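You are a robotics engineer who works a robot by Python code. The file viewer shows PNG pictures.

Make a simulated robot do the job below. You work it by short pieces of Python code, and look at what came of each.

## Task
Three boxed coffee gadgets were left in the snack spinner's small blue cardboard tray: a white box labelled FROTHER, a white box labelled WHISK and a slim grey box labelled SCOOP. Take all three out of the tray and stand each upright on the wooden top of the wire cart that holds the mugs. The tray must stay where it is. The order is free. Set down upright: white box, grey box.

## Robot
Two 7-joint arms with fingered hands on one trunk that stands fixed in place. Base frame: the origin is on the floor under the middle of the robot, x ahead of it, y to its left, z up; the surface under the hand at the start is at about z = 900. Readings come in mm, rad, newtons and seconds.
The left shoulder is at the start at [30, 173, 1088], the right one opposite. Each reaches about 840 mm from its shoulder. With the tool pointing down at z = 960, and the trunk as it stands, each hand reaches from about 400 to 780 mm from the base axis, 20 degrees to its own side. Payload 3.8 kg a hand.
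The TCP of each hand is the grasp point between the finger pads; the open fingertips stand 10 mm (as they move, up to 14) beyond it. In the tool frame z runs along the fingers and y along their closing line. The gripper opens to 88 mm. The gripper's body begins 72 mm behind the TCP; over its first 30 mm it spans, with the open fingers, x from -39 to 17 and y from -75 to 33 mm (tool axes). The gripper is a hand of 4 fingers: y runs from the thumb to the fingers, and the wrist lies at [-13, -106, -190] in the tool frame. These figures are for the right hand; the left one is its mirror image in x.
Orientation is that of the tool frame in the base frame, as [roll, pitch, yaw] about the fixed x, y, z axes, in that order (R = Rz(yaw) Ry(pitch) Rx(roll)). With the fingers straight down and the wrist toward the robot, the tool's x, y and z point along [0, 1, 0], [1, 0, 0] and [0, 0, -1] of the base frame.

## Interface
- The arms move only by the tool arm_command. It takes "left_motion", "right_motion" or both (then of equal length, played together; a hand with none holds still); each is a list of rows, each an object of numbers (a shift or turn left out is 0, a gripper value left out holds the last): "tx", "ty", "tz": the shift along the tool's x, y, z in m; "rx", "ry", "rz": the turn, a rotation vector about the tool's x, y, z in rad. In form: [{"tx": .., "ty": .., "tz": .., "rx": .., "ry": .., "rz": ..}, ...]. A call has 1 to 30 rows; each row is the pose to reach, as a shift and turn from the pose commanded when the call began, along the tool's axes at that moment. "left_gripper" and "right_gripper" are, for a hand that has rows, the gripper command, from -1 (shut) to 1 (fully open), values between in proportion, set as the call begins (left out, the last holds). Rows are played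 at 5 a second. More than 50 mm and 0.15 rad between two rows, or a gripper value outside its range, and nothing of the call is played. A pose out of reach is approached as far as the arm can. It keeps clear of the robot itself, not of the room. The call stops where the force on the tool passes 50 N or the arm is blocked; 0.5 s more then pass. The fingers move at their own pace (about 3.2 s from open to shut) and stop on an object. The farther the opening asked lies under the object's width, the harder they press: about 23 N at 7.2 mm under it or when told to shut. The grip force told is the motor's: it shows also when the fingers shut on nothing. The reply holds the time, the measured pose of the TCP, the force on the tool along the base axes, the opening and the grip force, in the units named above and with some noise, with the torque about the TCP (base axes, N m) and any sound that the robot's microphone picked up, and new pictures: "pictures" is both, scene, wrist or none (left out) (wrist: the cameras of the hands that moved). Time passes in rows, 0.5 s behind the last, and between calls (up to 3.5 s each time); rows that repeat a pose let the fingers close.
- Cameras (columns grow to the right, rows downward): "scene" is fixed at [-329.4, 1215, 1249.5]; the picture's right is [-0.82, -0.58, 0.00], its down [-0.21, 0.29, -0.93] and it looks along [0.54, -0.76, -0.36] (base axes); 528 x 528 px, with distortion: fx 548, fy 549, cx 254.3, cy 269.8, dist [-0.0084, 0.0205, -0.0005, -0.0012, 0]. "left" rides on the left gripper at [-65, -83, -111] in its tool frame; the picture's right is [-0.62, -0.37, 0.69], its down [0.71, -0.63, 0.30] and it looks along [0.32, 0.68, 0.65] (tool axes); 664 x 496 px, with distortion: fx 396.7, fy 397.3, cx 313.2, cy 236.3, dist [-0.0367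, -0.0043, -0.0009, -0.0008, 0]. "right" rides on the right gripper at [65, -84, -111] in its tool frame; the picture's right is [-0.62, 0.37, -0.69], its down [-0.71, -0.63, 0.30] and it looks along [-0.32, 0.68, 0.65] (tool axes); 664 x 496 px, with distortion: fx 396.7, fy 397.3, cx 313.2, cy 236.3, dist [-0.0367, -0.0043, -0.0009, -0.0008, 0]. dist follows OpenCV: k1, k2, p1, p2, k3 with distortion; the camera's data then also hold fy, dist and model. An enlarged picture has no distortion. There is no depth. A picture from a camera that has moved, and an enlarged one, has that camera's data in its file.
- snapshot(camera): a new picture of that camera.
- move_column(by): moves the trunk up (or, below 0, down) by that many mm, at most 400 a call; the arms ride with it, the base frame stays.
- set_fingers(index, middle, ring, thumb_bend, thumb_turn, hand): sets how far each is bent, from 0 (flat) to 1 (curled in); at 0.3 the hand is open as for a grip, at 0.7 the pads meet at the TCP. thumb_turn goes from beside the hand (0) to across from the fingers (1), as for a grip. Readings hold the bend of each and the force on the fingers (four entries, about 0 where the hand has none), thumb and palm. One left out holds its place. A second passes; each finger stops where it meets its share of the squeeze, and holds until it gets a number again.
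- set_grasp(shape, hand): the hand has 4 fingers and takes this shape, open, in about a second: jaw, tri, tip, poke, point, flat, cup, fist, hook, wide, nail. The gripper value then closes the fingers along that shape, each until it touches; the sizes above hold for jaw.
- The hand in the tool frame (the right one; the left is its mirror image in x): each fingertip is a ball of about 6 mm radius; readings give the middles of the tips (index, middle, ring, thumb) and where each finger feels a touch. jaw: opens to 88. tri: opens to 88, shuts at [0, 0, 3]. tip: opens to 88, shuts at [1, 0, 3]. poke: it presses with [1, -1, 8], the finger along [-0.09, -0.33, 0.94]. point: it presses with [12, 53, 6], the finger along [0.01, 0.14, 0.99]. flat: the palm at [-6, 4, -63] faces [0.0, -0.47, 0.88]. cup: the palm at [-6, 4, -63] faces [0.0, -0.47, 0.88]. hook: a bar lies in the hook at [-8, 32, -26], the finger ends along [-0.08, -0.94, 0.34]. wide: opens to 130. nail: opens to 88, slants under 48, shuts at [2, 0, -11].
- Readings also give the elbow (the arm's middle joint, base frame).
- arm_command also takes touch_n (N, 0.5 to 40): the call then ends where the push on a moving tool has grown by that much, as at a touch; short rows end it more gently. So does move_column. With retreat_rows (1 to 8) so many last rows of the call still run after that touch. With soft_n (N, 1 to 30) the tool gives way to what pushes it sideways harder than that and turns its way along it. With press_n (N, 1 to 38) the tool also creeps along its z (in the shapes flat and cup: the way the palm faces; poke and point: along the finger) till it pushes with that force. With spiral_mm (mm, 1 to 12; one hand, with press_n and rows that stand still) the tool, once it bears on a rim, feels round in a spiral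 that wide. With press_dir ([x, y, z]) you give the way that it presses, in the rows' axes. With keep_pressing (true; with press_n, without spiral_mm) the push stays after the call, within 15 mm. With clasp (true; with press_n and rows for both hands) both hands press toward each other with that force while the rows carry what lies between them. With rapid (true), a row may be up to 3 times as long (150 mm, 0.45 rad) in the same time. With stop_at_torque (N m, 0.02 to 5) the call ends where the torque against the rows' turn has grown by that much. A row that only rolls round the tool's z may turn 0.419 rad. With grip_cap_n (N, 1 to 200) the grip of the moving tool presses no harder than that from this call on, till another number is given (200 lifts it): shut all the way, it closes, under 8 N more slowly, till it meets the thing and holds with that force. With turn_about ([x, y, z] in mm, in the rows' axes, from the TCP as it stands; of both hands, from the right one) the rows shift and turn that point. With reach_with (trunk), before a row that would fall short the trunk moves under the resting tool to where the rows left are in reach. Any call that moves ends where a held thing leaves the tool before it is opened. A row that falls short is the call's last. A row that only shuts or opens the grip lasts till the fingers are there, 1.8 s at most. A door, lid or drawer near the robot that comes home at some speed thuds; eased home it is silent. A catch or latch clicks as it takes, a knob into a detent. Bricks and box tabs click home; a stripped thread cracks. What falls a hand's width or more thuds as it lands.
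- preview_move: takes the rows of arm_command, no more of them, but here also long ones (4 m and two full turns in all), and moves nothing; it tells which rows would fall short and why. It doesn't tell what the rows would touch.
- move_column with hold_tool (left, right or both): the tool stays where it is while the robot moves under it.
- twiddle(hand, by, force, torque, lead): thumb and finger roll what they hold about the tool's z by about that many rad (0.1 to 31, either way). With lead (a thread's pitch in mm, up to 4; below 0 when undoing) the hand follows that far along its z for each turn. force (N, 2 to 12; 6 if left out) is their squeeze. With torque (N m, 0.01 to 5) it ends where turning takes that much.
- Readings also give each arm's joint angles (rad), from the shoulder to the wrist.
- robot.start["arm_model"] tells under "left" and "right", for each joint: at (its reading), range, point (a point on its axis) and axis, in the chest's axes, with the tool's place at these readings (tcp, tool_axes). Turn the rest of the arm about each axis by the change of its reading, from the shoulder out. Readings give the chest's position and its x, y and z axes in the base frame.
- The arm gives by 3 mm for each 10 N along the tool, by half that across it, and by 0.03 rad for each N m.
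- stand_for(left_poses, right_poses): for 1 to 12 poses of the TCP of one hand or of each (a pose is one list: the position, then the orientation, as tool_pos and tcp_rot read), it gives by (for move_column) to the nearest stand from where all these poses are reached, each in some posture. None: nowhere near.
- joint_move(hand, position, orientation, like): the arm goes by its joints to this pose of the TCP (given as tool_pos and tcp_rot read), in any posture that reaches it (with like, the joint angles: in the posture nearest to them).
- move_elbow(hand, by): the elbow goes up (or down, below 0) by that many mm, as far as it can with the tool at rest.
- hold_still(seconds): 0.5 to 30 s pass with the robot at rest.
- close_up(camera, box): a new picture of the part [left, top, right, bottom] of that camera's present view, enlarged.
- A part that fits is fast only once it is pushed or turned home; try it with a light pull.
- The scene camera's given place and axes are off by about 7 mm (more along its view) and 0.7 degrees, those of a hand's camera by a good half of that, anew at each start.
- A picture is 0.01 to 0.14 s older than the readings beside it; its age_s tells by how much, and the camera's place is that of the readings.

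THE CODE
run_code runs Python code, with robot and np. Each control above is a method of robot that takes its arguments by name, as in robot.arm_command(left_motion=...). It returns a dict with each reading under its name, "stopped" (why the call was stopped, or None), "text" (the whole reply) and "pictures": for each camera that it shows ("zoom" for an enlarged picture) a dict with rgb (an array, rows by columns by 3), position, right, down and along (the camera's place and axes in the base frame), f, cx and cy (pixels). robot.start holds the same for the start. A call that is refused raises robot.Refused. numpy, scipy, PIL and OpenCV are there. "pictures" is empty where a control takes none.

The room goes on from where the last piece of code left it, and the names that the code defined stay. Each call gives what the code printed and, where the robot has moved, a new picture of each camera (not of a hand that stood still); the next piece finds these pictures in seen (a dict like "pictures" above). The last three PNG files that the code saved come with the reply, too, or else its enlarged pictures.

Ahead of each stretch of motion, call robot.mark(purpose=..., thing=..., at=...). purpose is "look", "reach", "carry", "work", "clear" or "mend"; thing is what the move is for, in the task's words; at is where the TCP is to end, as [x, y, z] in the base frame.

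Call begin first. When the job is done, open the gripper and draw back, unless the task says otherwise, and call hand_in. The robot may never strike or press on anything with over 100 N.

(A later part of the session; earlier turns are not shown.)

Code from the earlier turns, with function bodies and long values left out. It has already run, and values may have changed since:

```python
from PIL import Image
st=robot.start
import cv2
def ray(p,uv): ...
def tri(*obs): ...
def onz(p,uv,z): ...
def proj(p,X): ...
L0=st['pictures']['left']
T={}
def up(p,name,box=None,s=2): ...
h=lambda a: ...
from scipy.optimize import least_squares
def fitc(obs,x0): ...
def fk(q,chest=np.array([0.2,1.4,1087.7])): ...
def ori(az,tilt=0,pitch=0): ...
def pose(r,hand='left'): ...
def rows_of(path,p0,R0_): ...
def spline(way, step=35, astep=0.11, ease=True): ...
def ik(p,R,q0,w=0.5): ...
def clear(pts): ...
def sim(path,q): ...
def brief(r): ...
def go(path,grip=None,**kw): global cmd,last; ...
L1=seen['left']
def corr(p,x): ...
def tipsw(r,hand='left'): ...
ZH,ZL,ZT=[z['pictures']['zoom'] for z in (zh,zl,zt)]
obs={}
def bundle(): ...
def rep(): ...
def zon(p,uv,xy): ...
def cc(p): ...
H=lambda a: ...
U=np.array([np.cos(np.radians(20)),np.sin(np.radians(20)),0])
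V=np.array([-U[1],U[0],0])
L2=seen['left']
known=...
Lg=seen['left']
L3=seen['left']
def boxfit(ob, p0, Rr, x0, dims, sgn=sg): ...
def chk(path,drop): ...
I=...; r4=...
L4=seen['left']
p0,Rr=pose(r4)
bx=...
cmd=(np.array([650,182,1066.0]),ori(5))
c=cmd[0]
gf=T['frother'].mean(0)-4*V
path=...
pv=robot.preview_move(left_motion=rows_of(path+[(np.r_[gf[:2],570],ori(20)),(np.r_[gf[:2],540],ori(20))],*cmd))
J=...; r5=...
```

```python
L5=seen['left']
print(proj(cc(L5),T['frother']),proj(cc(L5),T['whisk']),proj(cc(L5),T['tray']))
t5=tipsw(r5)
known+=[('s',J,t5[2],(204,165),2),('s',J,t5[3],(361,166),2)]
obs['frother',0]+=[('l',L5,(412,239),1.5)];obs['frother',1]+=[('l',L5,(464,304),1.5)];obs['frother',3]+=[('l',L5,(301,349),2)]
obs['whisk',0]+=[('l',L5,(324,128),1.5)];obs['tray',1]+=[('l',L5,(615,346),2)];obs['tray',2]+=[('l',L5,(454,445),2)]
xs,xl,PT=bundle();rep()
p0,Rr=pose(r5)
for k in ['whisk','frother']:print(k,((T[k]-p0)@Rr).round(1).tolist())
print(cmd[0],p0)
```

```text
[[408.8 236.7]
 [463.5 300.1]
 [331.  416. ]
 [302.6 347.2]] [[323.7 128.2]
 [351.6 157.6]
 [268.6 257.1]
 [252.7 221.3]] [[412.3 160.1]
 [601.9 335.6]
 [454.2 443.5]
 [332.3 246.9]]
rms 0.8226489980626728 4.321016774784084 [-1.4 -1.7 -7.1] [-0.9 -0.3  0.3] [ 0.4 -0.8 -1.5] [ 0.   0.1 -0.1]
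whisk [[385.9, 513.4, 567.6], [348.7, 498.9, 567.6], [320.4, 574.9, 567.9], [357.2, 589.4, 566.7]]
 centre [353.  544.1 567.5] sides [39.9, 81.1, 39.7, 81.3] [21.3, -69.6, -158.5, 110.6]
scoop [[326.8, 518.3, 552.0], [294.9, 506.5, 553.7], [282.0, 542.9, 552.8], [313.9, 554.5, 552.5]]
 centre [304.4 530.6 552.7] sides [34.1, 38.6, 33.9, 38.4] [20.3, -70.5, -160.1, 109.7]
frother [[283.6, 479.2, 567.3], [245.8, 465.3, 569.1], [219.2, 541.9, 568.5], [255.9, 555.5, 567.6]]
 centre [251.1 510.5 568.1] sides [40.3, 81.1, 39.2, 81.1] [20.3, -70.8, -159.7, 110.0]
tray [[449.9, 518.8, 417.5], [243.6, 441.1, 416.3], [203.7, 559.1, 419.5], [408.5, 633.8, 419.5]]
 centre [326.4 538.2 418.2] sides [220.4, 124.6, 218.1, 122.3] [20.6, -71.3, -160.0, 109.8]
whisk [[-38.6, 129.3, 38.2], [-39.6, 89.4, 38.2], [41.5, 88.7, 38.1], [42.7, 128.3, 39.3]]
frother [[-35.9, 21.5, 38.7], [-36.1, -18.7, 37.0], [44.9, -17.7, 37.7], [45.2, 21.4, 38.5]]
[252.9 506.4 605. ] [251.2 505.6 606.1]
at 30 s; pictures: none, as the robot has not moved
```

```python
tgt=cmd[0]+2.2*U+[0,0,-63]
path=spline([[*cmd[0],20,0],[*(tgt+[0,0,40]),20,0],[*tgt,20,0]],step=14)
r=go(path)
if not r['stopped']:
    r=go([cmd]*3,grip=-1,grip_cap_n=16)
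    if not r['stopped'] and 32<r['left_finger_gap']<42 and r['left_gripper_force']>10:
        robot.mark(purpose='carry',thing='white box labelled FROTHER',at=[540,182,1080])
        c=cmd[0]
        path=spline([[*c,20,0],[*(c+[0,0,110]),20,0]],step=22)
        r=go(path)
r6=r
zk=robot.close_up(camera='scene',box=[150,330,290,470]);K=zk['pictures']['zoom']
```

```text
stopped None
time_s 31.6
left_tool_pos [254.0, 505.9, 541.1]
left_tcp_rot [-3.14, -0.002, 1.918]
left_ft_force [0.4, -1.1, 0.3]
left_ft_torque [0.0, 0.01, 0.0]
left_finger_gap 66.7
left_gripper_force 0.0
left_bend [0.4, 0.4, 0.4, 0.4, 0.99]
left_finger forces [0.0, 0.0, 0.0, 0.0, 0.1, 0.0]
left_fingertips [[-5.2, 38.8, 2.7], [9.0, 39.3, 2.6], [23.6, 39.6, 0.3], [-0.3, -39.1, 2.8]]
left_joint angles [1.995, 1.705, 0.991, 1.59, 0.48, -0.346, -2.447]
left_elbow [-74.1, 435.9, 924.7]
chest position [0.1, 1.4, 1087.7]
{"left joints allow a turn about the tool's z of": [2.443, -6.109]}
stopped None
time_s 33.8
left_tool_pos [254.0, 505.9, 541.1]
left_tcp_rot [-3.138, 0.0, 1.921]
left_ft_force [0.0, 0.2, -0.5]
left_ft_torque [-0.01, 0.0, -0.03]
left_finger_gap 32.7
left_gripper_force 16.6
left_bend [0.56, 0.56, 0.56, 0.55, 1.0]
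left_finger forces [8.8, 4.0, 2.7, 0.0, 15.6, 0.1]
left_fingertips [[-4.6, 22.4, 3.1], [9.0, 22.2, 2.6], [23.8, 21.1, -0.1], [-0.9, -24.5, 2.2]]
left_joint angles [1.997, 1.705, 0.993, 1.59, 0.48, -0.347, -2.447]
left_elbow [-74.1, 435.9, 924.7]
chest position [0.2, 1.5, 1087.7]
{'left_mean force': [-0.05, 0.15, -0.08], 'left_touch': [[-5.1, 18.2, 3.1], [8.3, 18.5, 3.1], [23.3, 17.0, 0.1], [-0.2, -21.1, 1.9]], 'right_mean force': [-0.17, -0.07, 0.16], "left joints allow a turn about the tool's z of": [2.443, -6.109]}
stopped None
time_s 35.6
left_tool_pos [254.3, 507.8, 652.6]
left_tcp_rot [-3.14, 0.0, 1.921]
left_ft_force [-0.2, 0.9, -2.6]
left_ft_torque [-0.04, -0.02, 0.02]
left_finger_gap 31.5
left_gripper_force 15.7
left_bend [0.56, 0.56, 0.56, 0.55, 1.0]
left_finger forces [8.7, 4.5, 2.8, 0.1, 16.1, 0.0]
left_fingertips [[-4.8, 21.2, 3.0], [9.0, 22.2, 2.6], [23.8, 21.1, -0.1], [-0.3, -25.1, 2.6]]
left_joint angles [2.082, 1.461, 1.084, 1.925, 0.618, -0.492, -2.4]
left_elbow [-102.7, 459.1, 1003.9]
chest position [0.3, 1.6, 1087.4]
{'left_touch': [[-5.5, 17.8, 3.0], [9.3, 17.7, 4.1], [23.3, 16.5, -0.1], [0.4, -20.7, 2.1]], "left joints allow a turn about the tool's z of": [3.316, -6.109]}
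at 36 s; pictures: scene, left, 050_zoom.png
```

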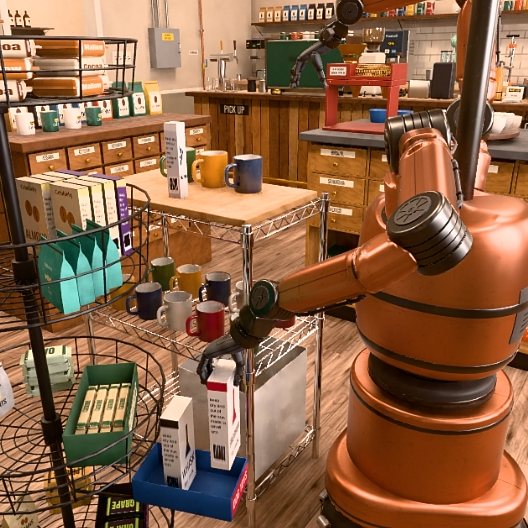

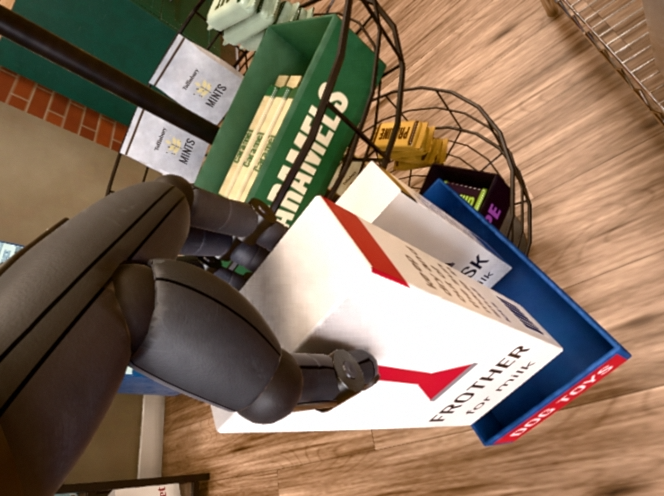

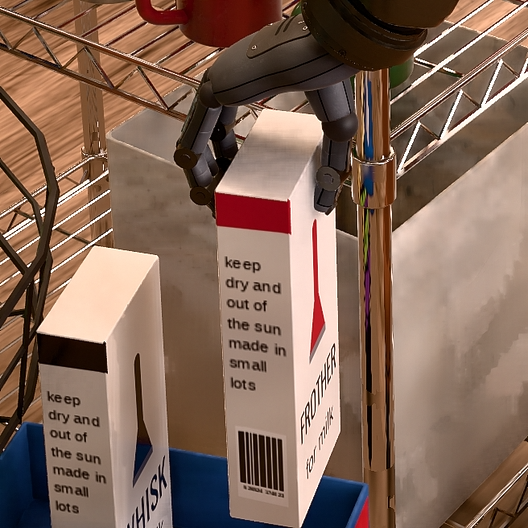

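```python
L6=seen['left'];p0,Rr=pose(r6)
sg2=np.array([[-1,1],[-1,-1],[1,-1],[1,1]])
bx=boxfit([(K,3,0,(215,193)),(K,2,0,(290,201)),(K,0,0,(264,109)),(K,3,1,(230,516)),(K,1,1,(340,432)),(L6,0,0,(319,195)),(L6,1,0,(372,271)),(L6,2,0,(218,433)),(L6,1,1,(563,349))],p0,Rr,[4,-2,-26,0,0,0,205],(81,39.8),sg2)
path=spline([[*cmd[0],20,0],[262,497,780,22,0],[285,462,960,28,0],[345,385,1110,28,0],[440,275,1140,18,0],[540,183,1100,5,0]],step=36,astep=0.12)
print(len(path));q=sim(path,last['left_joint angles']);chk(path,182)
pv=robot.preview_move(left_motion=rows_of(path,*cmd));print(pv['text'])
if 'every row is in reach' in pv['text'] and bx[2]+bx[6]<186:
    r=go(path);r7=r
    zi=robot.close_up(camera='scene',box=[130,90,260,220]);I=zi['pictures']['zoom']
```

```text
top [  6.3  -2.7 -24.7] rot deg [-0.2  0.1 -0.9] h 203.71977876218978 res [-1.3 -0.9  0.   1.9 -0.8  0.8 -1.8  0.7  0.8 -1.1 -1.2 -2.2  1.8 -0.2
 -0.6  1.9  1.   1.2]
24
0 [255.4 506.6 664.4] [2.09, 1.44, 1.1, 1.96, 0.63, -0.51, -2.39] el [-102.8  460.6 1011.3] clr (242, 177) 0.0
3 [260.5 499.2 759.7] [2.15, 1.23, 1.25, 2.17, 0.79, -0.61, -2.31] el [-110.3  467.2 1084.2] clr (231, 177) 0.0
6 [270.2 484.4 865.2] [2.23, 0.99, 1.51, 2.33, 1.04, -0.69, -2.2] el [-107.5  456.7 1170.6] clr (224, 178) 0.0
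9 [286.3 460.1 966.4] [2.01, -0.11, 1.04, 2.37, -1.42, -0.21, 0.95] el [  65.3  282.1 1392. ] clr (252, 180) 0.0
12 [ 317.7  419.  1069.5] [2.01, -0.65, 0.92, 2.27, -1.95, -0.67, 1.8] el [ 130.8  126.6 1392.5] clr (308, 183) 0.0
15 [ 366.5  358.7 1122.3] [1.95, -0.88, 0.93, 2.15, -2.04, -0.85, 2.13] el [ 142.2   55.2 1367.9] clr (338, 196) 0.0
18 [ 438.8  276.2 1140. ] [1.92, -0.99, 1.08, 1.99, -2.03, -0.93, 2.3] el [ 147.8   21.4 1348.4] clr (347, 226) 0.0
21 [ 512.9  205.9 1117.3] [2.0, -1.04, 1.31, 1.82, -1.94, -0.91, 2.34] el [ 175.5   12.2 1328. ] clr (329, 261) 0.0
23 [ 540.  183. 1100.] [2.05, -1.07, 1.41, 1.75, -1.89, -0.9, 2.32] el [ 191.1   12.2 1317.8] clr (312, 274) 0.0
z,cam-spinner,finger-spinner,boxbottom-cart [(664, 220, 57, 229), (689, 220, 57, 228), (724, 220, 57, 224), (759, 220, 57, 220), (794, 220, 57, 216), (829, 220, 57, 210), (865, 220, 57, 203), (900, 220, 58, 195), (933, 221, 59, 185), (966, 223, 59, 175), (1001, 226, 60, 161), (1036, 230, 61, 145), (1069, 234, 64, 126), (1095, 240, 68, 107), (1111, 248, 74, 91), (1122, 258, 84, 74), (1131, 272, 100, 59), (1137, 288, 120, 54), (1139, 302, 142, 55), (1137, 316, 164, 53), (1129, 330, 188, 45), (1117, 343, 214, 33), (1106, 352, 232, 22), (1100, 357, 242, 16)]
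every row is in reach
left fingertips at the last pose, as now bent (base frame): [[560.0, 179.0, 1097.0], [560.0, 193.0, 1097.0], [558.0, 207.0, 1100.0], [514.0, 180.0, 1098.0]]
stopped None
time_s 41.5
left_tool_pos [538.8, 181.7, 1099.4]
left_tcp_rot [3.137, -0.001, 1.655]
left_ft_force [-0.2, 1.2, -3.0]
left_ft_torque [-0.02, -0.01, 0.05]
left_finger_gap 31.5
left_gripper_force 16.1
left_bend [0.56, 0.56, 0.56, 0.55, 1.0]
left_finger forces [8.8, 4.4, 2.8, 0.0, 16.0, 0.0]
left_fingertips [[-4.8, 21.2, 3.0], [9.0, 22.0, 4.4], [23.8, 21.1, -0.1], [-0.3, -25.1, 2.6]]
left_joint angles [0.794, 0.665, 1.361, 1.763, 1.676, -1.129, -2.15]
left_elbow [197.2, 374.2, 1279.0]
chest position [0.4, 1.4, 1087.4]
{'left_touch': [[-4.5, 17.7, 2.9], [8.9, 17.7, 3.5], [22.6, 16.9, -0.8], [-0.8, -21.6, 1.9]], "left joints allow a turn about the tool's z of": [0.698, -1.92]}
at 42 s; pictures: scene, left, 054_zoom.png
```

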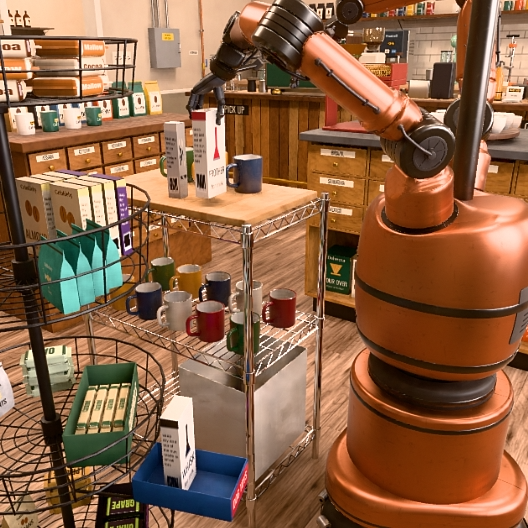

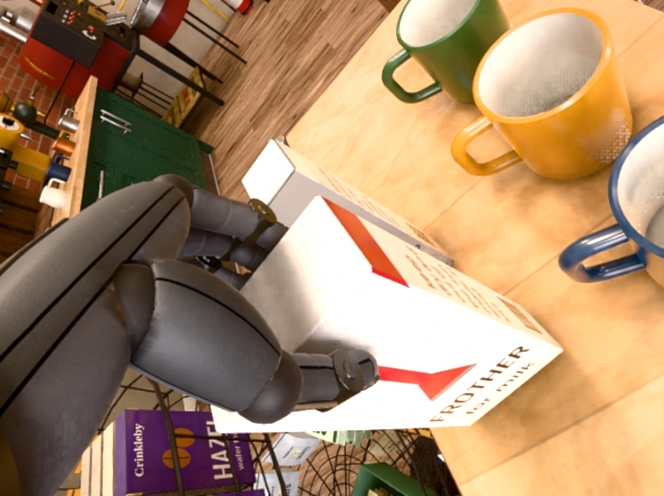

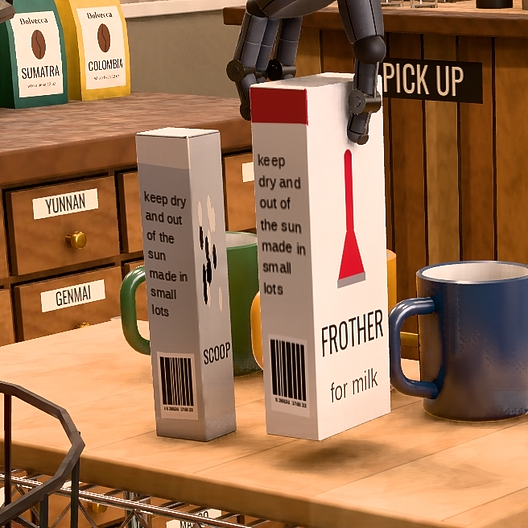

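```python
c0=cmd[0].copy()
path=[(cmd[0]-[0,0,d],cmd[1]) for d in [5,10,14,16,18,20,22,24,26,28]]
r=go(path,touch_n=3.0)
if r['stopped'] and abs(r['left_tool_pos'][2]-1079.5)<3 and r['left_ft_force'][2]>-1.3:
    cmd=(np.r_[c0[:2],r['left_tool_pos'][2]],ori(5));c=cmd[0]
    robot.mark(purpose='clear',thing='white box labelled FROTHER',at=[540,183,1143])
    r=go([cmd]*6+[(c+[0,0,d],cmd[1]) for d in [6,18,34,50,64]],grip=0.55)
zi=robot.close_up(camera='scene',box=[130,90,260,220])
```

```text
stopped stopped in row 9 (left hand): the force on the tool changed by as much as was asked; the commanded pose now lies on the row's line, as far along as the tool got
time_s 43.9
left_tool_pos [539.2, 181.6, 1078.8]
left_tcp_rot [3.137, -0.001, 1.655]
left_ft_force [-0.5, -0.6, -0.6]
left_ft_torque [-0.02, -0.01, -0.03]
left_finger_gap 32.3
left_gripper_force 15.9
left_bend [0.56, 0.56, 0.56, 0.55, 1.0]
left_finger forces [8.3, 5.0, 2.9, 0.0, 16.1, 0.1]
left_fingertips [[-4.4, 22.6, 3.4], [8.7, 21.6, 2.4], [23.8, 21.1, -0.1], [-0.3, -25.1, 2.6]]
left_joint angles [0.806, 0.693, 1.346, 1.803, 1.623, -1.108, -2.108]
left_elbow [203.0, 377.2, 1272.8]
chest position [0.3, 1.4, 1087.5]
{'left_touch': [[-5.7, 17.5, 3.0], [7.6, 18.5, 3.2], [23.0, 17.0, -0.4], [-0.2, -20.8, 2.0]], "left joints allow a turn about the tool's z of": [0.698, -2.094], 'stopped in row 9 (left hand)': "the force on the tool changed by as much as was asked; the commanded pose now lies on the row's line, as far along as the tool got"}
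stopped None
time_s 47.4
left_tool_pos [538.1, 180.3, 1143.2]
left_tcp_rot [3.137, -0.001, 1.655]
left_ft_force [0.8, 0.3, 0.2]
left_ft_torque [-0.02, -0.01, 0.0]
left_finger_gap 68.4
left_gripper_force 0.0
left_bend [0.39, 0.39, 0.39, 0.39, 0.98]
left_finger forces [0.0, 0.0, 0.0, 0.0, 0.0, 0.0]
left_fingertips [[-5.4, 40.3, 2.4], [8.6, 40.0, 2.7], [23.9, 41.4, 0.8], [0.3, -41.4, 2.4]]
left_joint angles [0.764, 0.628, 1.407, 1.663, 1.758, -1.204, -2.238]
left_elbow [194.2, 364.0, 1291.0]
chest position [0.3, 1.3, 1087.5]
{"left joints allow a turn about the tool's z of": [0.524, -1.745]}
at 47 s; pictures: scene, left, 058_zoom.png
```

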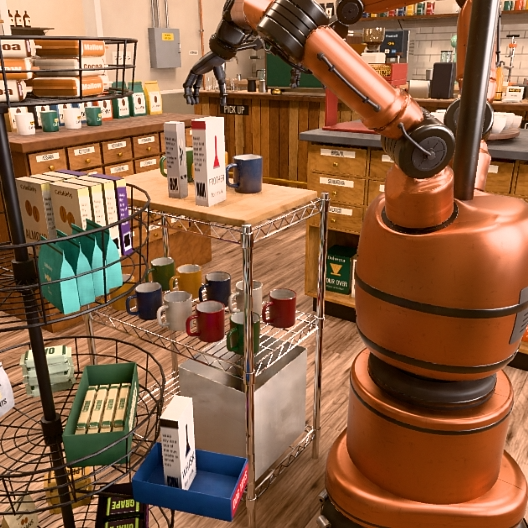

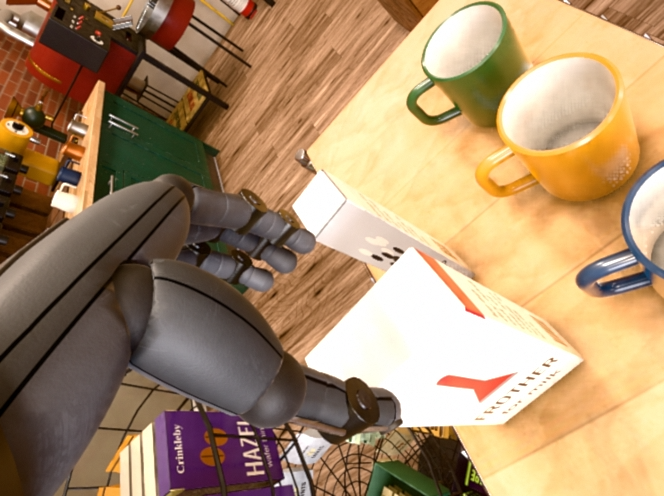

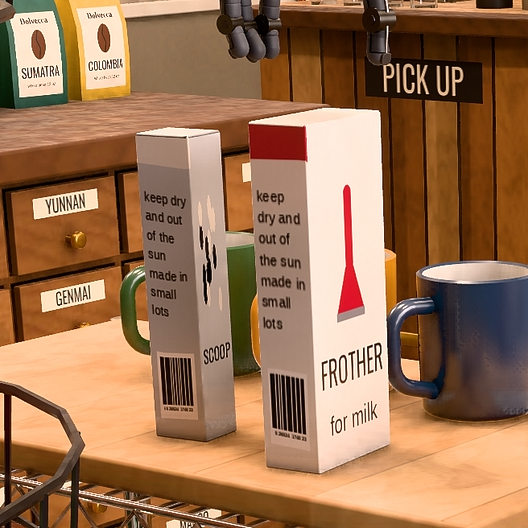

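```python
p0,Rr=pose(st)
def ontool(p,uv,x):
    o,v=ray(cc(p),uv);o=Rr.T@(o-p0);v=Rr.T@v;return o+v*(x-o[0])/v[0]
print('thumb',[ontool(ZH,u,0) for u in [(264,433),(254,387),(237,325),(222,255)]])
print('ring',[ontool(ZH,u,23) for u in [(62,423),(57,392),(60,345),(90,270)]])
print('index',[ontool(ZH,u,-5) for u in [(106,423),(111,395),(122,351)]])
def draw(p,name,curves,s=2):
    im=cv2.resize(p['rgb'].astype(np.uint8),None,fx=s,fy=s,interpolation=cv2.INTER_CUBIC).copy()
    P=cc(p)
    for X,col in curves:
        X=np.array(X);d=(X-P['position']);z=d@P['along'];ok=z>0.6*np.linalg.norm(d,axis=1)
        if ok.any():
            for u in proj(P,X[ok]):cv2.circle(im,(int(u[0]*s+.5),int(u[1]*s+.5)),2,col,-1)
    Image.fromarray(im).save(name)
th=np.radians(np.arange(150,280,1.))
ring=lambda x:np.stack([x[0]+x[3]*np.cos(th),x[1]+x[3]*np.sin(th),0*th+x[2]],1)
for p,n in [(L2,'a.png'),(Lg,'b.png'),(L6,'c.png')]:draw(p,n,[(ring([559.1,695.8,610.5,231.9]),(0,255,0)),(T['whisk'],(255,0,0))])
```

```text
thumb [array([  0. , -50.4,   0.5]), array([  0. , -45.2, -19.2]), array([  0. , -36.4, -45.4]), array([  0. , -28.9, -74.6])]
ring [array([23. , 51.1, -0.4]), array([ 23. ,  53.2, -14.3]), array([ 23. ,  49.7, -35.4]), array([ 23. ,  29. , -68.3])]
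index [array([-5. , 48.5,  1.9]), array([ -5. ,  44.5, -11.2]), array([ -5. ,  36.4, -31.5])]
at 47 s; pictures: a.png, b.png, c.png
```

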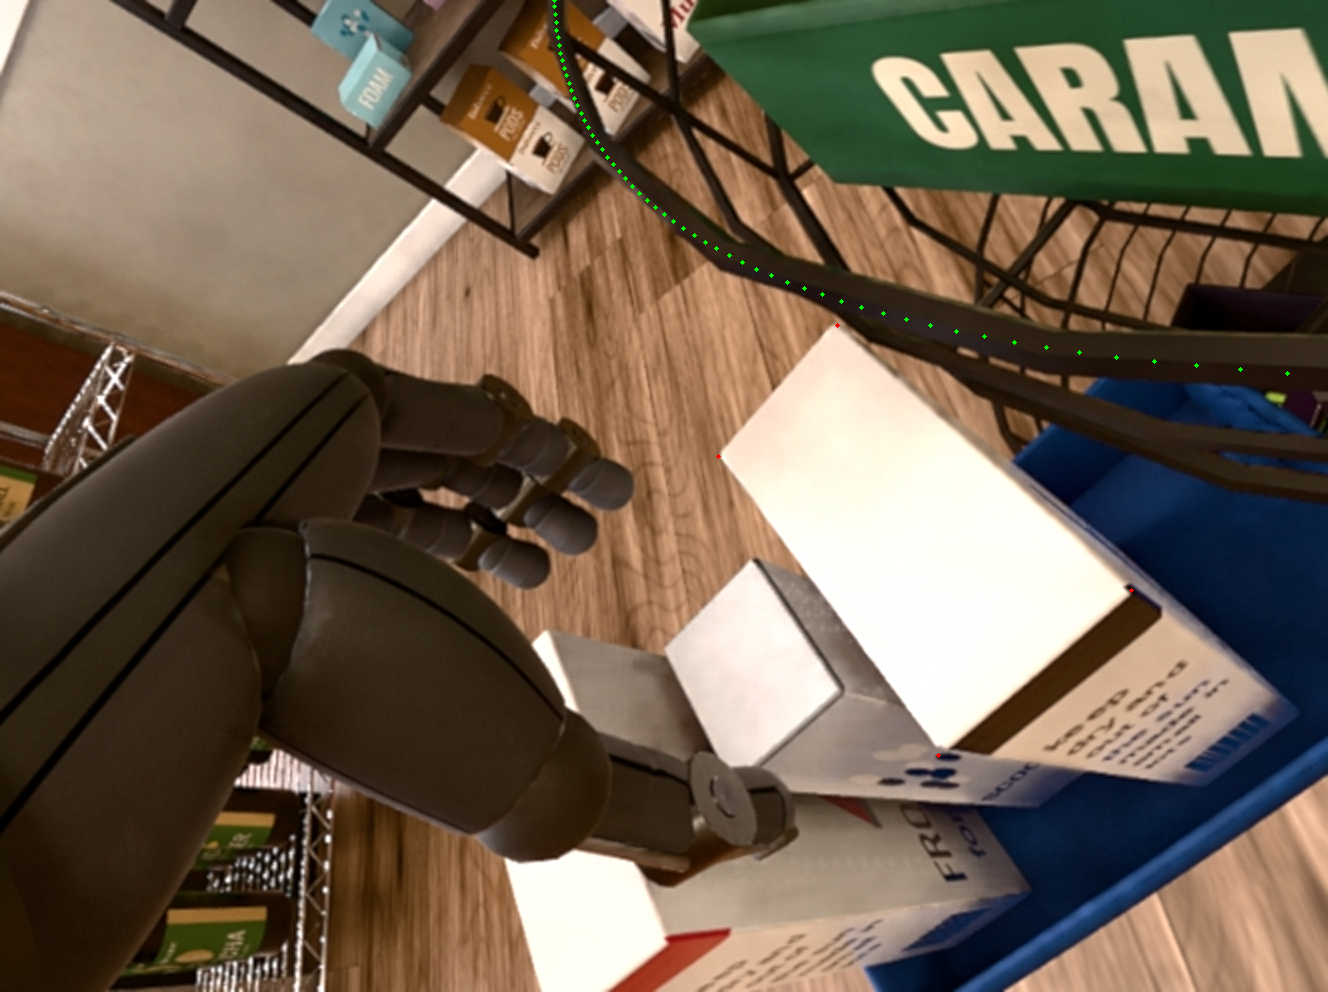

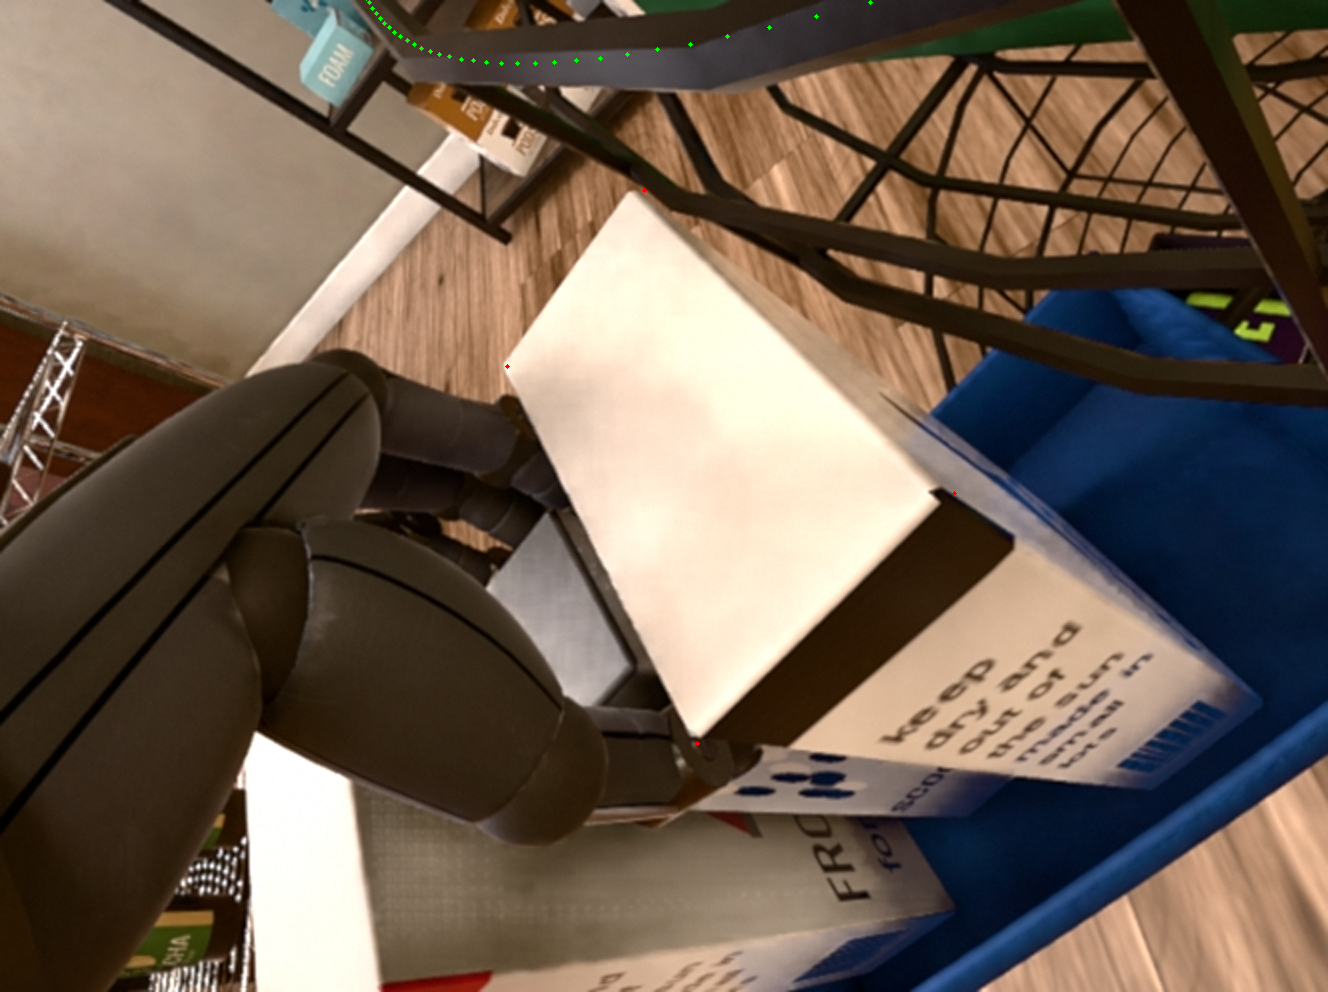

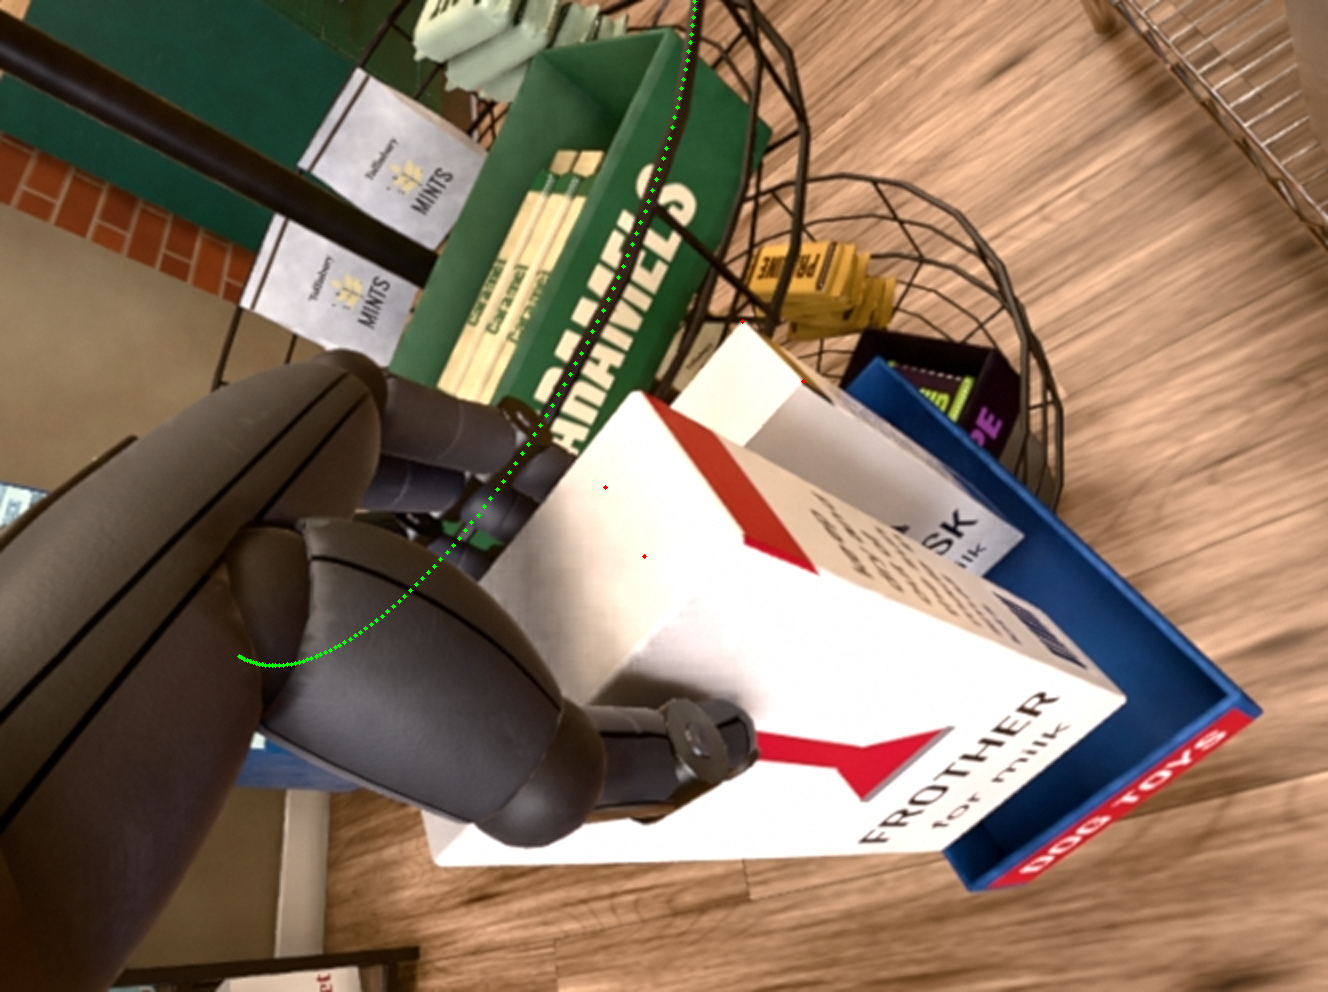

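```python
def fitr(ob,c=(559.1,695.8)):
    f=lambda x:[np.linalg.norm(onz(cc(p),h(uv),x[0])[:2]-c)-x[1] for p,uv in ob]
    r=least_squares(f,[550,225]);return r.x,r.fun
mid=fitr([(Lg,u) for u in [(480,85),(670,198),(830,235),(1010,272),(1250,270)]]+[(L2,u) for u in [(865,330),(1000,385),(1140,435),(1320,450)]]+[(L6,u) for u in [(755,160),(735,220),(700,310),(665,385)]])
bot=fitr([(Lg,u) for u in [(845,288),(1000,335),(1135,375),(1300,385)]]+[(L2,(1300,485))]+[(L6,u) for u in [(803,130),(798,240),(775,320)]])
print(mid,bot)
W=T['whisk'].mean(0);aw=20.7
Uw=np.array([np.cos(np.radians(aw)),np.sin(np.radians(aw)),0]);Vw=np.array([-Uw[1],Uw[0],0]);Bw=np.stack([Uw,Vw,[0,0,1]],1)
rings=[(610.5,233),tuple(mid[0]+[0,1]),tuple(bot[0]+[0,1])]
def handpts(e):
    idx=np.array([[-5,48.4+e,2-0.2*e],[-6,50+0.8*e,-12],[-7,46+0.5*e,-33],[-9,28,-68],[-9,0,-85]])
    P=np.concatenate([np.linspace(idx[i],idx[i+1],5) for i in range(4)])
    return P
def rclr(P,rad):
    rr=np.linalg.norm(P[:,:2]-[559.1,695.8],axis=1)
    return [round(float(np.hypot(rr-R_,P[:,2]-z).min()-rad-3),1) for z,R_ in rings]
for tilt,pit,du,dz in [(0,0,0,14),(15,-6,3,16),(25,-6,3,16),(25,-6,5,16),(30,-6,4,16),(35,-6,3,16)]:
    Rg=ori(90+aw,tilt,pit);pg=W+du*Uw-[0,0,dz]
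    print(tilt,pit,du,'clr',rclr(handpts(0)@Rg.T+pg,8),rclr(handpts(10)@Rg.T+pg,8),'cam',rclr(np.array([[-65,-83,-111]])@Rg.T+pg,25),'tips',((np.array(st['left_fingertips'])@Rg.T+pg-W)@Bw).round(1).tolist())
print('caramel corner',tri((cc(L2),h((690,30))),(cc(L1),(520,82))),tri((cc(L3),(472,156)),(cc(L1),(520,82)),(cc(L2),h((690,30)))))
```

```text
(array([572.2, 231. ]), array([ 9.1, -2.5, -3.2, -1.2, -2. , -4.1, -4. , -1.9, -4.2,  6. ,  3.5,
        2.1,  2.3])) (array([514.3, 216.9]), array([ 1.5, -1. ,  0.5, -1.4, -1.2,  1.2,  0.8, -0.6]))
0 0 0 clr [-3.0, -1.9, 33.4] [-3.2, -2.4, 34.8] cam [26.1, 64.4, 123.3] tips [[5.2, 48.4, -16.1], [-8.3, 50.5, -16.8], [-23.5, 49.5, -14.4], [-0.5, -50.6, -14.8]]
15 -6 3 clr [9.0, 0.2, 36.0] [8.7, -0.3, 38.7] cam [35.8, 71.5, 130.9] tips [[7.3, 48.4, -11.8], [-5.7, 50.5, -15.7], [-20.9, 49.3, -17.5], [4.1, -50.2, -22.0]]
25 -6 3 clr [17.8, 3.1, 37.0] [17.4, 2.6, 39.7] cam [48.7, 81.9, 140.6] tips [[6.5, 48.4, -11.1], [-5.6, 50.5, -17.2], [-20.3, 49.3, -21.6], [5.1, -50.2, -21.7]]
25 -6 5 clr [16.1, 1.3, 36.0] [15.7, 0.8, 38.8] cam [47.7, 81.2, 140.0] tips [[8.5, 48.4, -11.1], [-3.6, 50.5, -17.2], [-18.3, 49.3, -21.6], [7.1, -50.2, -21.7]]
30 -6 4 clr [20.9, 3.4, 36.9] [20.5, 3.1, 39.7] cam [54.3, 86.3, 144.5] tips [[7.0, 48.4, -10.8], [-4.4, 50.5, -18.0], [-18.7, 49.3, -23.6], [6.6, -50.2, -21.5]]
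35 -6 3 clr [25.7, 5.4, 37.8] [25.3, 5.0, 40.5] cam [61.0, 91.3, 148.6] tips [[5.6, 48.4, -10.6], [-5.2, 50.5, -18.7], [-19.0, 49.3, -25.6], [6.1, -50.2, -21.3]]
caramel corner (array([356.7, 681.9, 591.6]), [0.1, 0.1]) (array([357.5, 678.9, 593.1]), [1.6, 1.5, 0.2])
at 47 s; pictures: none, as the robot has not moved
```

```python
mid=fitr([(Lg,u) for u in [(670,198),(830,235),(1010,272),(1250,270)]]+[(L2,u) for u in [(865,330),(1000,385),(1140,435),(1320,450)]]+[(L6,u) for u in [(755,160),(735,220),(700,310),(665,385)]])
print(mid);rings[1]=tuple(mid[0]+[0,1])
tilt,pit,du,dz=32,-10,6,19
Rg=ori(90+aw,tilt,pit);pg=W+du*Uw-[0,0,dz]
print('clr',rclr(handpts(0)@Rg.T+pg,8),rclr(handpts(10)@Rg.T+pg,8),'tips',((np.array(st['left_fingertips'])@Rg.T+pg-W)@Bw).round(1).tolist())
back=-np.sin(np.radians(tilt))*Uw+np.array([0,0,np.cos(np.radians(tilt))])
pre=pg+62*back
path=spline([[*cmd[0],5,0,0],[440,290,1140,35,0,0],[335,425,1060,72,4,-1],[298,490,900,100,12,-4],[295,520,730,110,26,-8],[*pre,90+aw,tilt,pit]],step=38,astep=0.125)
print(len(path),pre,pg);q=sim(path+[(pg,Rg)],last['left_joint angles']);chk(path,10)
pv=robot.preview_move(left_motion=rows_of(path+[(pg,Rg)],*cmd));print(pv['text'])
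```

```text
(array([564.4, 225.8]), array([ 1.1, -1.2,  0.3, -0.9,  0. , -0.7,  1.1, -1.5,  4. ,  0.7, -1.5,
       -1.5]))
clr [22.7, 4.8, 36.9] [22.3, 4.7, 40.3] tips [[7.1, 48.0, -10.9], [-4.2, 50.2, -18.3], [-18.3, 48.8, -24.5], [10.6, -49.7, -27.4]]
25 [327.9 534.6 601. ] [358.6 546.3 548.5]
0 [ 531.5  191.5 1142.8] [0.8, 0.6, 1.41, 1.69, 1.76, -1.21, -2.2] el [ 186.   367.9 1296.7] clr (344, 245) 0.0
3 [ 468.7  257.4 1141.4] [1.19, 0.4, 1.62, 1.9, 1.82, -1.2, -1.94] el [ 109.3  373.8 1331.5] clr (347, 241) 0.0
6 [ 403.3  334.1 1128.3] [1.66, 0.45, 1.98, 2.06, 1.76, -1.35, -1.68] el [  50.6  398.2 1322.2] clr (340, 210) 0.0
9 [ 344.8  410.3 1075.7] [1.94, 0.57, 2.04, 2.23, 1.61, -1.4, -1.39] el [   1.5  421.3 1296.8] clr (293, 185) 0.0
12 [312.3 460.2 995.1] [1.92, 0.6, 1.74, 2.33, 1.39, -1.39, -0.96] el [   1.9  434.8 1279.8] clr (228, 171) 0.0
15 [297.6 493.2 886.8] [1.71, 0.84, 1.3, 2.34, 1.01, -1.53, -0.54] el [  28.6  479.7 1198.4] clr (155, 162) 0.0
18 [295.3 513.  779.1] [1.63, 1.14, 0.99, 2.23, 0.59, -1.62, -0.25] el [  42.7  498.8 1092.7] clr (99, 163) 0.0
21 [303.4 527.3 672.5] [1.56, 1.41, 0.78, 1.95, 0.28, -1.57, -0.1] el [  58.2  486.  1001.3] clr (99, 158) 0.0
24 [327.9 534.6 601. ] [1.47, 1.6, 0.72, 1.64, 0.17, -1.48, -0.05] el [ 85.7 460.3 944.5] clr (86, 140) 0.0
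25 [358.6 546.3 548.5] [1.36, 1.74, 0.72, 1.31, 0.16, -1.32, -0.06] el [118.9 429.3 907.7] clr (83, 110) 0.0
z,cam-spinner,finger-spinner,boxbottom-cart [(1142, 352, 230, 230), (1142, 343, 208, 230), (1142, 330, 178, 230), (1141, 315, 151, 229), (1140, 298, 127, 228), (1137, 280, 106, 225), (1128, 260, 90, 219), (1113, 238, 79, 212), (1095, 216, 69, 205), (1075, 197, 59, 200), (1054, 179, 54, 196), (1028, 163, 53, 191), (995, 147, 55, 187), (958, 134, 58, 188), (921, 123, 62, 194), (886, 115, 63, 203), (851, 110, 64, 211), (815, 107, 65, 217), (779, 106, 66, 223), (743, 105, 66, 228), (707, 104, 65, 233), (672, 99, 58, 236), (637, 92, 47, 238), (613, 86, 38, 239), (601, 83, 34, 240)]
every row is in reach
left fingertips at the last pose, as now bent (base frame): [[346.0, 583.0, 554.0], [334.0, 579.0, 547.0], [321.0, 575.0, 540.0], [377.0, 510.0, 539.0]]
at 47 s; pictures: scene
```

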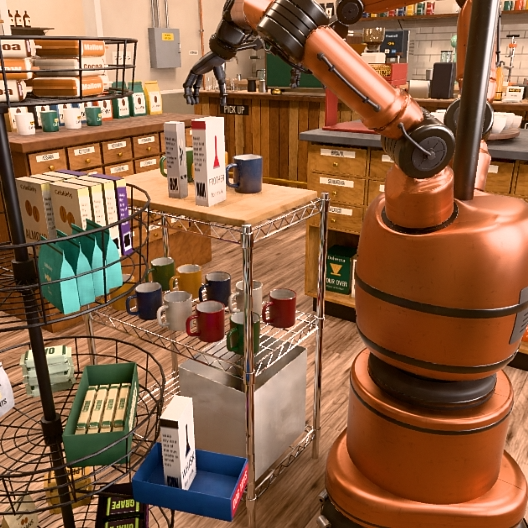

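```python
robot.mark(purpose='reach',thing='white box labelled WHISK',at=[float(x) for x in pg])
r=robot.set_grasp(shape='wide',hand='left');print(r['left_finger_gap'],r['left_fingertips'],r['left_bend'])
path=spline([[*cmd[0],5,0,0],[435,285,1142,35,0,0],[325,415,1060,72,4,-1],[288,482,900,100,12,-4],[290,518,730,110,26,-8],[*pre,90+aw,tilt,pit]],step=38,astep=0.125)
r=go(path,grip=0.68);r8=r
zm=robot.close_up(camera='scene',box=[130,350,260,480]);M=zm['pictures']['zoom']
print(proj(cc(M),tipsw(r8)),proj(cc(M),T['whisk']))
```

```text
129.1 [[-5.3, 69.9, -11.8], [9.3, 70.9, -10.0], [23.1, 67.7, -12.3], [-0.3, -70.1, -11.7]] [0.13, 0.16, 0.15, 0.0, 1.0]
stopped None
time_s 53.8
left_tool_pos [326.5, 534.1, 598.3]
left_tcp_rot [2.965, 0.554, -2.782]
left_ft_force [0.1, -1.0, 0.8]
left_ft_torque [0.0, -0.02, 0.01]
left_finger_gap 108.4
left_gripper_force 0.0
left_bend [0.23, 0.23, 0.21, 0.0, 1.0]
left_finger forces [0.0, 0.0, 0.1, 0.0, 0.0, 0.1]
left_fingertips [[-4.6, 59.8, -4.2], [9.8, 59.6, -3.1], [22.9, 61.4, -5.8], [0.0, -61.7, -4.6]]
left_joint angles [1.443, 1.58, 0.681, 1.641, 0.197, -1.466, -0.01]
left_elbow [95.1, 459.9, 951.7]
chest position [0.2, 1.4, 1087.5]
{"left joints allow a turn about the tool's z of": [6.283, -6.283]}
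[[198.2 236.6]
 [222.2 255.1]
 [246.7 268.4]
 [273.6 133.5]] [[181.7 184.6]
 [253.  194.9]
 [193.8 288.4]
 [118.9 278.8]]
at 54 s; pictures: scene, left, 064_zoom.png
```

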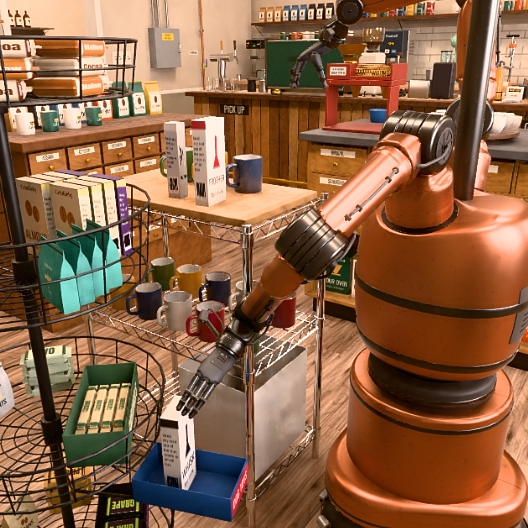

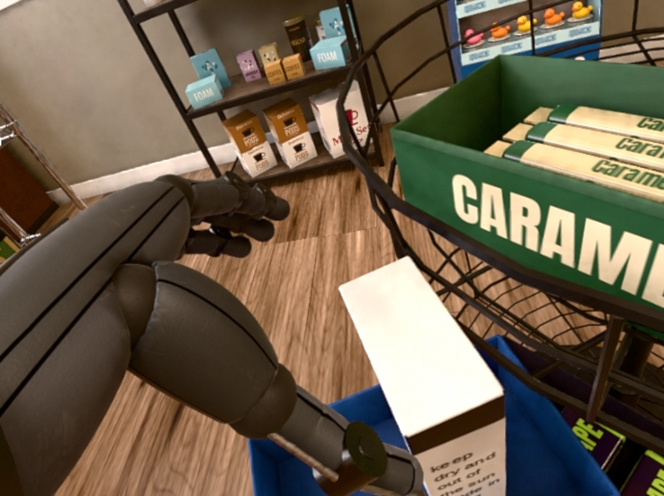

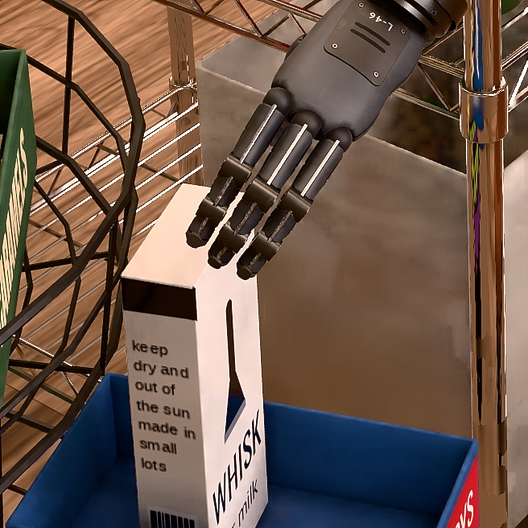

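```python
L8=seen['left'];p0,Rr=pose(r8)
print(proj(cc(L8),T['whisk']),proj(cc(L8),tipsw(r8)))
print('thumb',[ontool(L8,u,0) for u in [(403,472),(349,458),(262,402)]])
Q=np.array([onz(cc(L8),u,567.5) for u in [(504,391),(404,435),(338,287),(409,255)]]);print(Q,Q.mean(0),(Q.mean(0)-W)@Bw)
print('offset meas-cmd',(p0-cmd[0])@Bw)
p0_,R_=p0,Rr
p0,Rr=pose(st);print('thumb jaw',[ontool(L0,u,0) for u in [(395,441),(352,418),(275,377)]])
p0,Rr=p0_,R_
print('tips at grasp',((np.array(r8['left_fingertips'])@Rg.T+pg-W)@Bw))
zn=robot.close_up(camera='left',box=[200,240,540,496])
```

```text
[[507.3 390.3]
 [405.9 436.1]
 [339.6 285.1]
 [410.3 255.6]] [[279.6 208.8]
 [263.9 231.5]
 [243.6 246.4]
 [406.1 477.2]]
thumb [array([  0. , -60.2,  -4.8]), array([  0. , -54.9, -25. ]), array([  0. , -40. , -47.8])]
[[384.7 513.3 567.5]
 [348.  499.3 567.5]
 [319.4 574.1 567.5]
 [356.7 589.2 567.5]] [352.2 544.  567.5] [-0.8  0.1  0. ]
offset meas-cmd [-1.5 -0.  -2.7]
thumb jaw [array([  0. , -52.9,  -0.3]), array([  0. , -45.5, -15.7]), array([  0. , -34.1, -40.1])]
tips at grasp [[  2.2  58.2  -4.2]
 [ -9.4  58.2 -12.8]
 [-22.1  59.5 -17.2]
 [  9.3 -61.6 -24.2]]
at 54 s; pictures: 066_zoom.png
```

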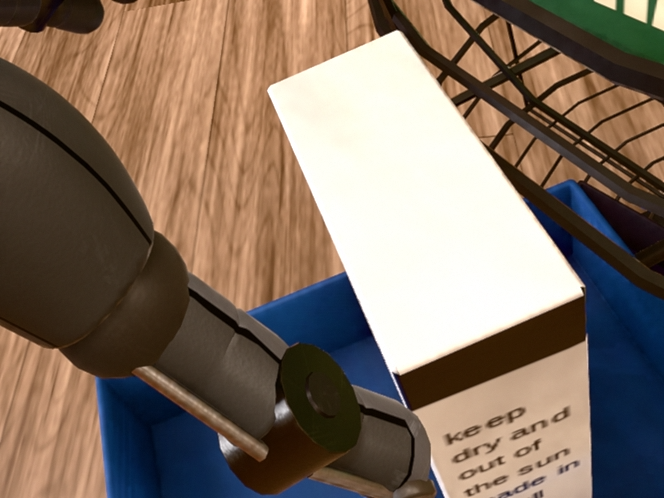

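```python
tilt,pit,du,dz=32,-4,3.0,15.5
Rg=ori(90+aw,tilt,pit);pg=W+du*Uw-[0,0,dz]
tg=pg+1.0*Uw+[0,0,2.0]
midp=tg+22*back
path=spline([[*cmd[0],90+aw,32,-10],[*midp,90+aw,32,-5],[*tg,90+aw,32,-4]],step=12)
r=go(path,touch_n=4)
r9=r
print('tips',(tipsw(r)-W)@Bw)
zm=robot.close_up(camera='scene',box=[130,370,240,480])
```

```text
stopped None
time_s 56.4
left_tool_pos [355.7, 543.6, 553.6]
left_tcp_rot [3.075, 0.56, -2.778]
left_ft_force [-0.5, -0.2, 0.2]
left_ft_torque [0.03, 0.0, 0.0]
left_finger_gap 108.4
left_gripper_force 0.1
left_bend [0.23, 0.23, 0.21, 0.0, 1.0]
left_finger forces [0.0, 0.0, 0.1, 0.1, 0.1, 0.0]
left_fingertips [[-4.6, 59.8, -4.2], [9.8, 59.6, -3.1], [22.9, 61.4, -5.8], [0.0, -61.7, -4.6]]
left_joint angles [1.401, 1.665, 0.688, 1.405, 0.183, -1.222, -0.035]
left_elbow [105.5, 444.1, 927.0]
chest position [0.3, 1.4, 1087.6]
{"left joints allow a turn about the tool's z of": [6.283, -4.189]}
tips [[  1.7  57.9  -4.5]
 [ -9.9  57.8 -13.1]
 [-22.5  59.4 -17.7]
 [  2.2 -63.3 -13.5]]
at 56 s; pictures: scene, left, 068_zoom.png
```

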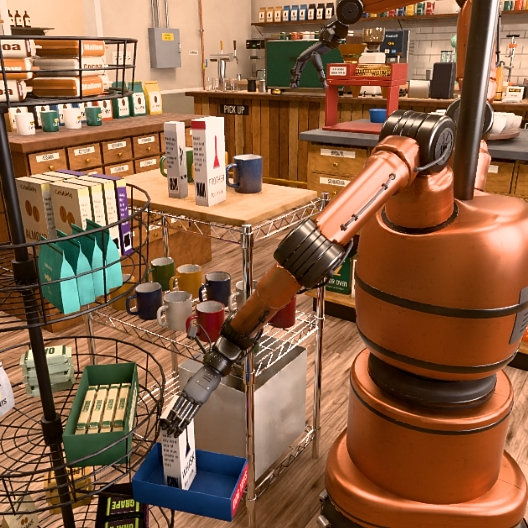

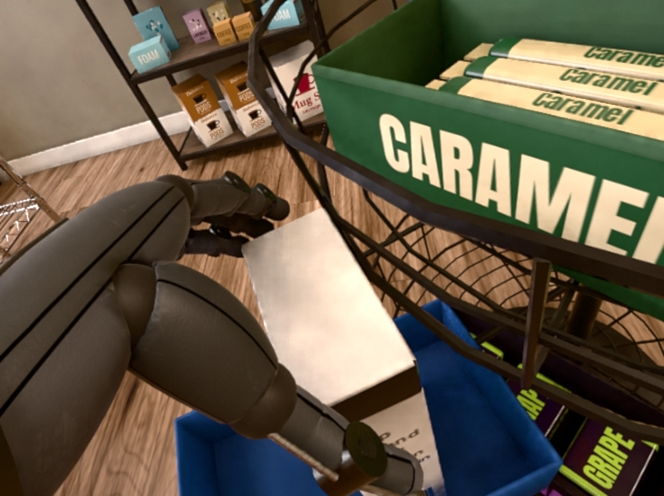

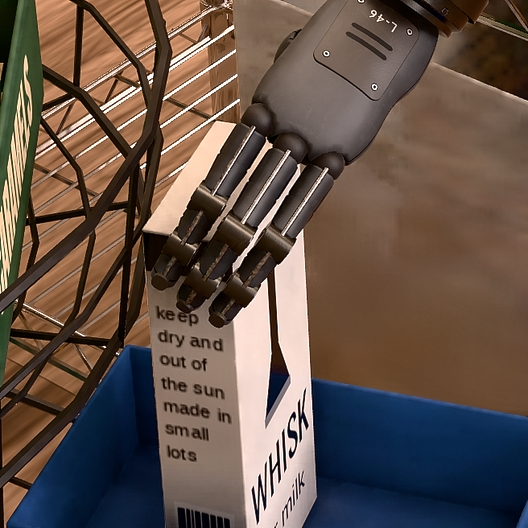

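```python
c=cmd[0]+2.0*Vw-1.5*back
r=go([(c,cmd[1])]*4,grip=-1,grip_cap_n=20)
r10=r
print('tips',(tipsw(r)-W)@Bw)
p0,Rr=pose(r)
print('touch',[None if t is None or len(t)==0 else ((Rr@np.array(t)+p0-W)@Bw).round(1).tolist() for t in r.get('left_touch',[])])
zm=robot.close_up(camera='scene',box=[120,375,260,515])
```

```text
stopped None
time_s 57.7
left_tool_pos [355.4, 547.9, 552.8]
left_tcp_rot [3.072, 0.561, -2.776]
left_ft_force [-0.4, 1.3, 1.9]
left_ft_torque [0.05, 0.0, 0.01]
left_finger_gap 91.9
left_gripper_force 0.1
left_bend [0.3, 0.36, 0.35, 0.0, 0.99]
left_finger forces [2.3, 0.1, 0.0, 0.0, 0.6, 0.0]
left_fingertips [[-5.9, 49.2, 1.6], [8.9, 43.4, 2.1], [22.8, 44.9, 0.9], [-0.4, -60.0, -4.1]]
left_joint angles [1.398, 1.667, 0.688, 1.391, 0.185, -1.213, -0.035]
left_elbow [107.6, 444.0, 927.2]
chest position [0.1, 1.4, 1087.6]
{'left_mean force': [-0.29, 0.53, 1.22], 'left_touch': [[-4.5, 36.8, -14.4], None, None, [2.4, -46.0, -22.6]], 'right_mean force': [-0.19, -0.15, -0.1], "left joints allow a turn about the tool's z of": [6.283, -4.189]}
tips [[  7.4  51.9 -10. ]
 [ -4.7  46.1 -18.6]
 [-17.1  47.4 -24.9]
 [  4.2 -57.5 -14.5]]
touch [[-1.8, 38.4, 2.1], None, None, [-8.6, -44.8, 0.4]]
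at 58 s; pictures: scene, left, 071_zoom.png
```

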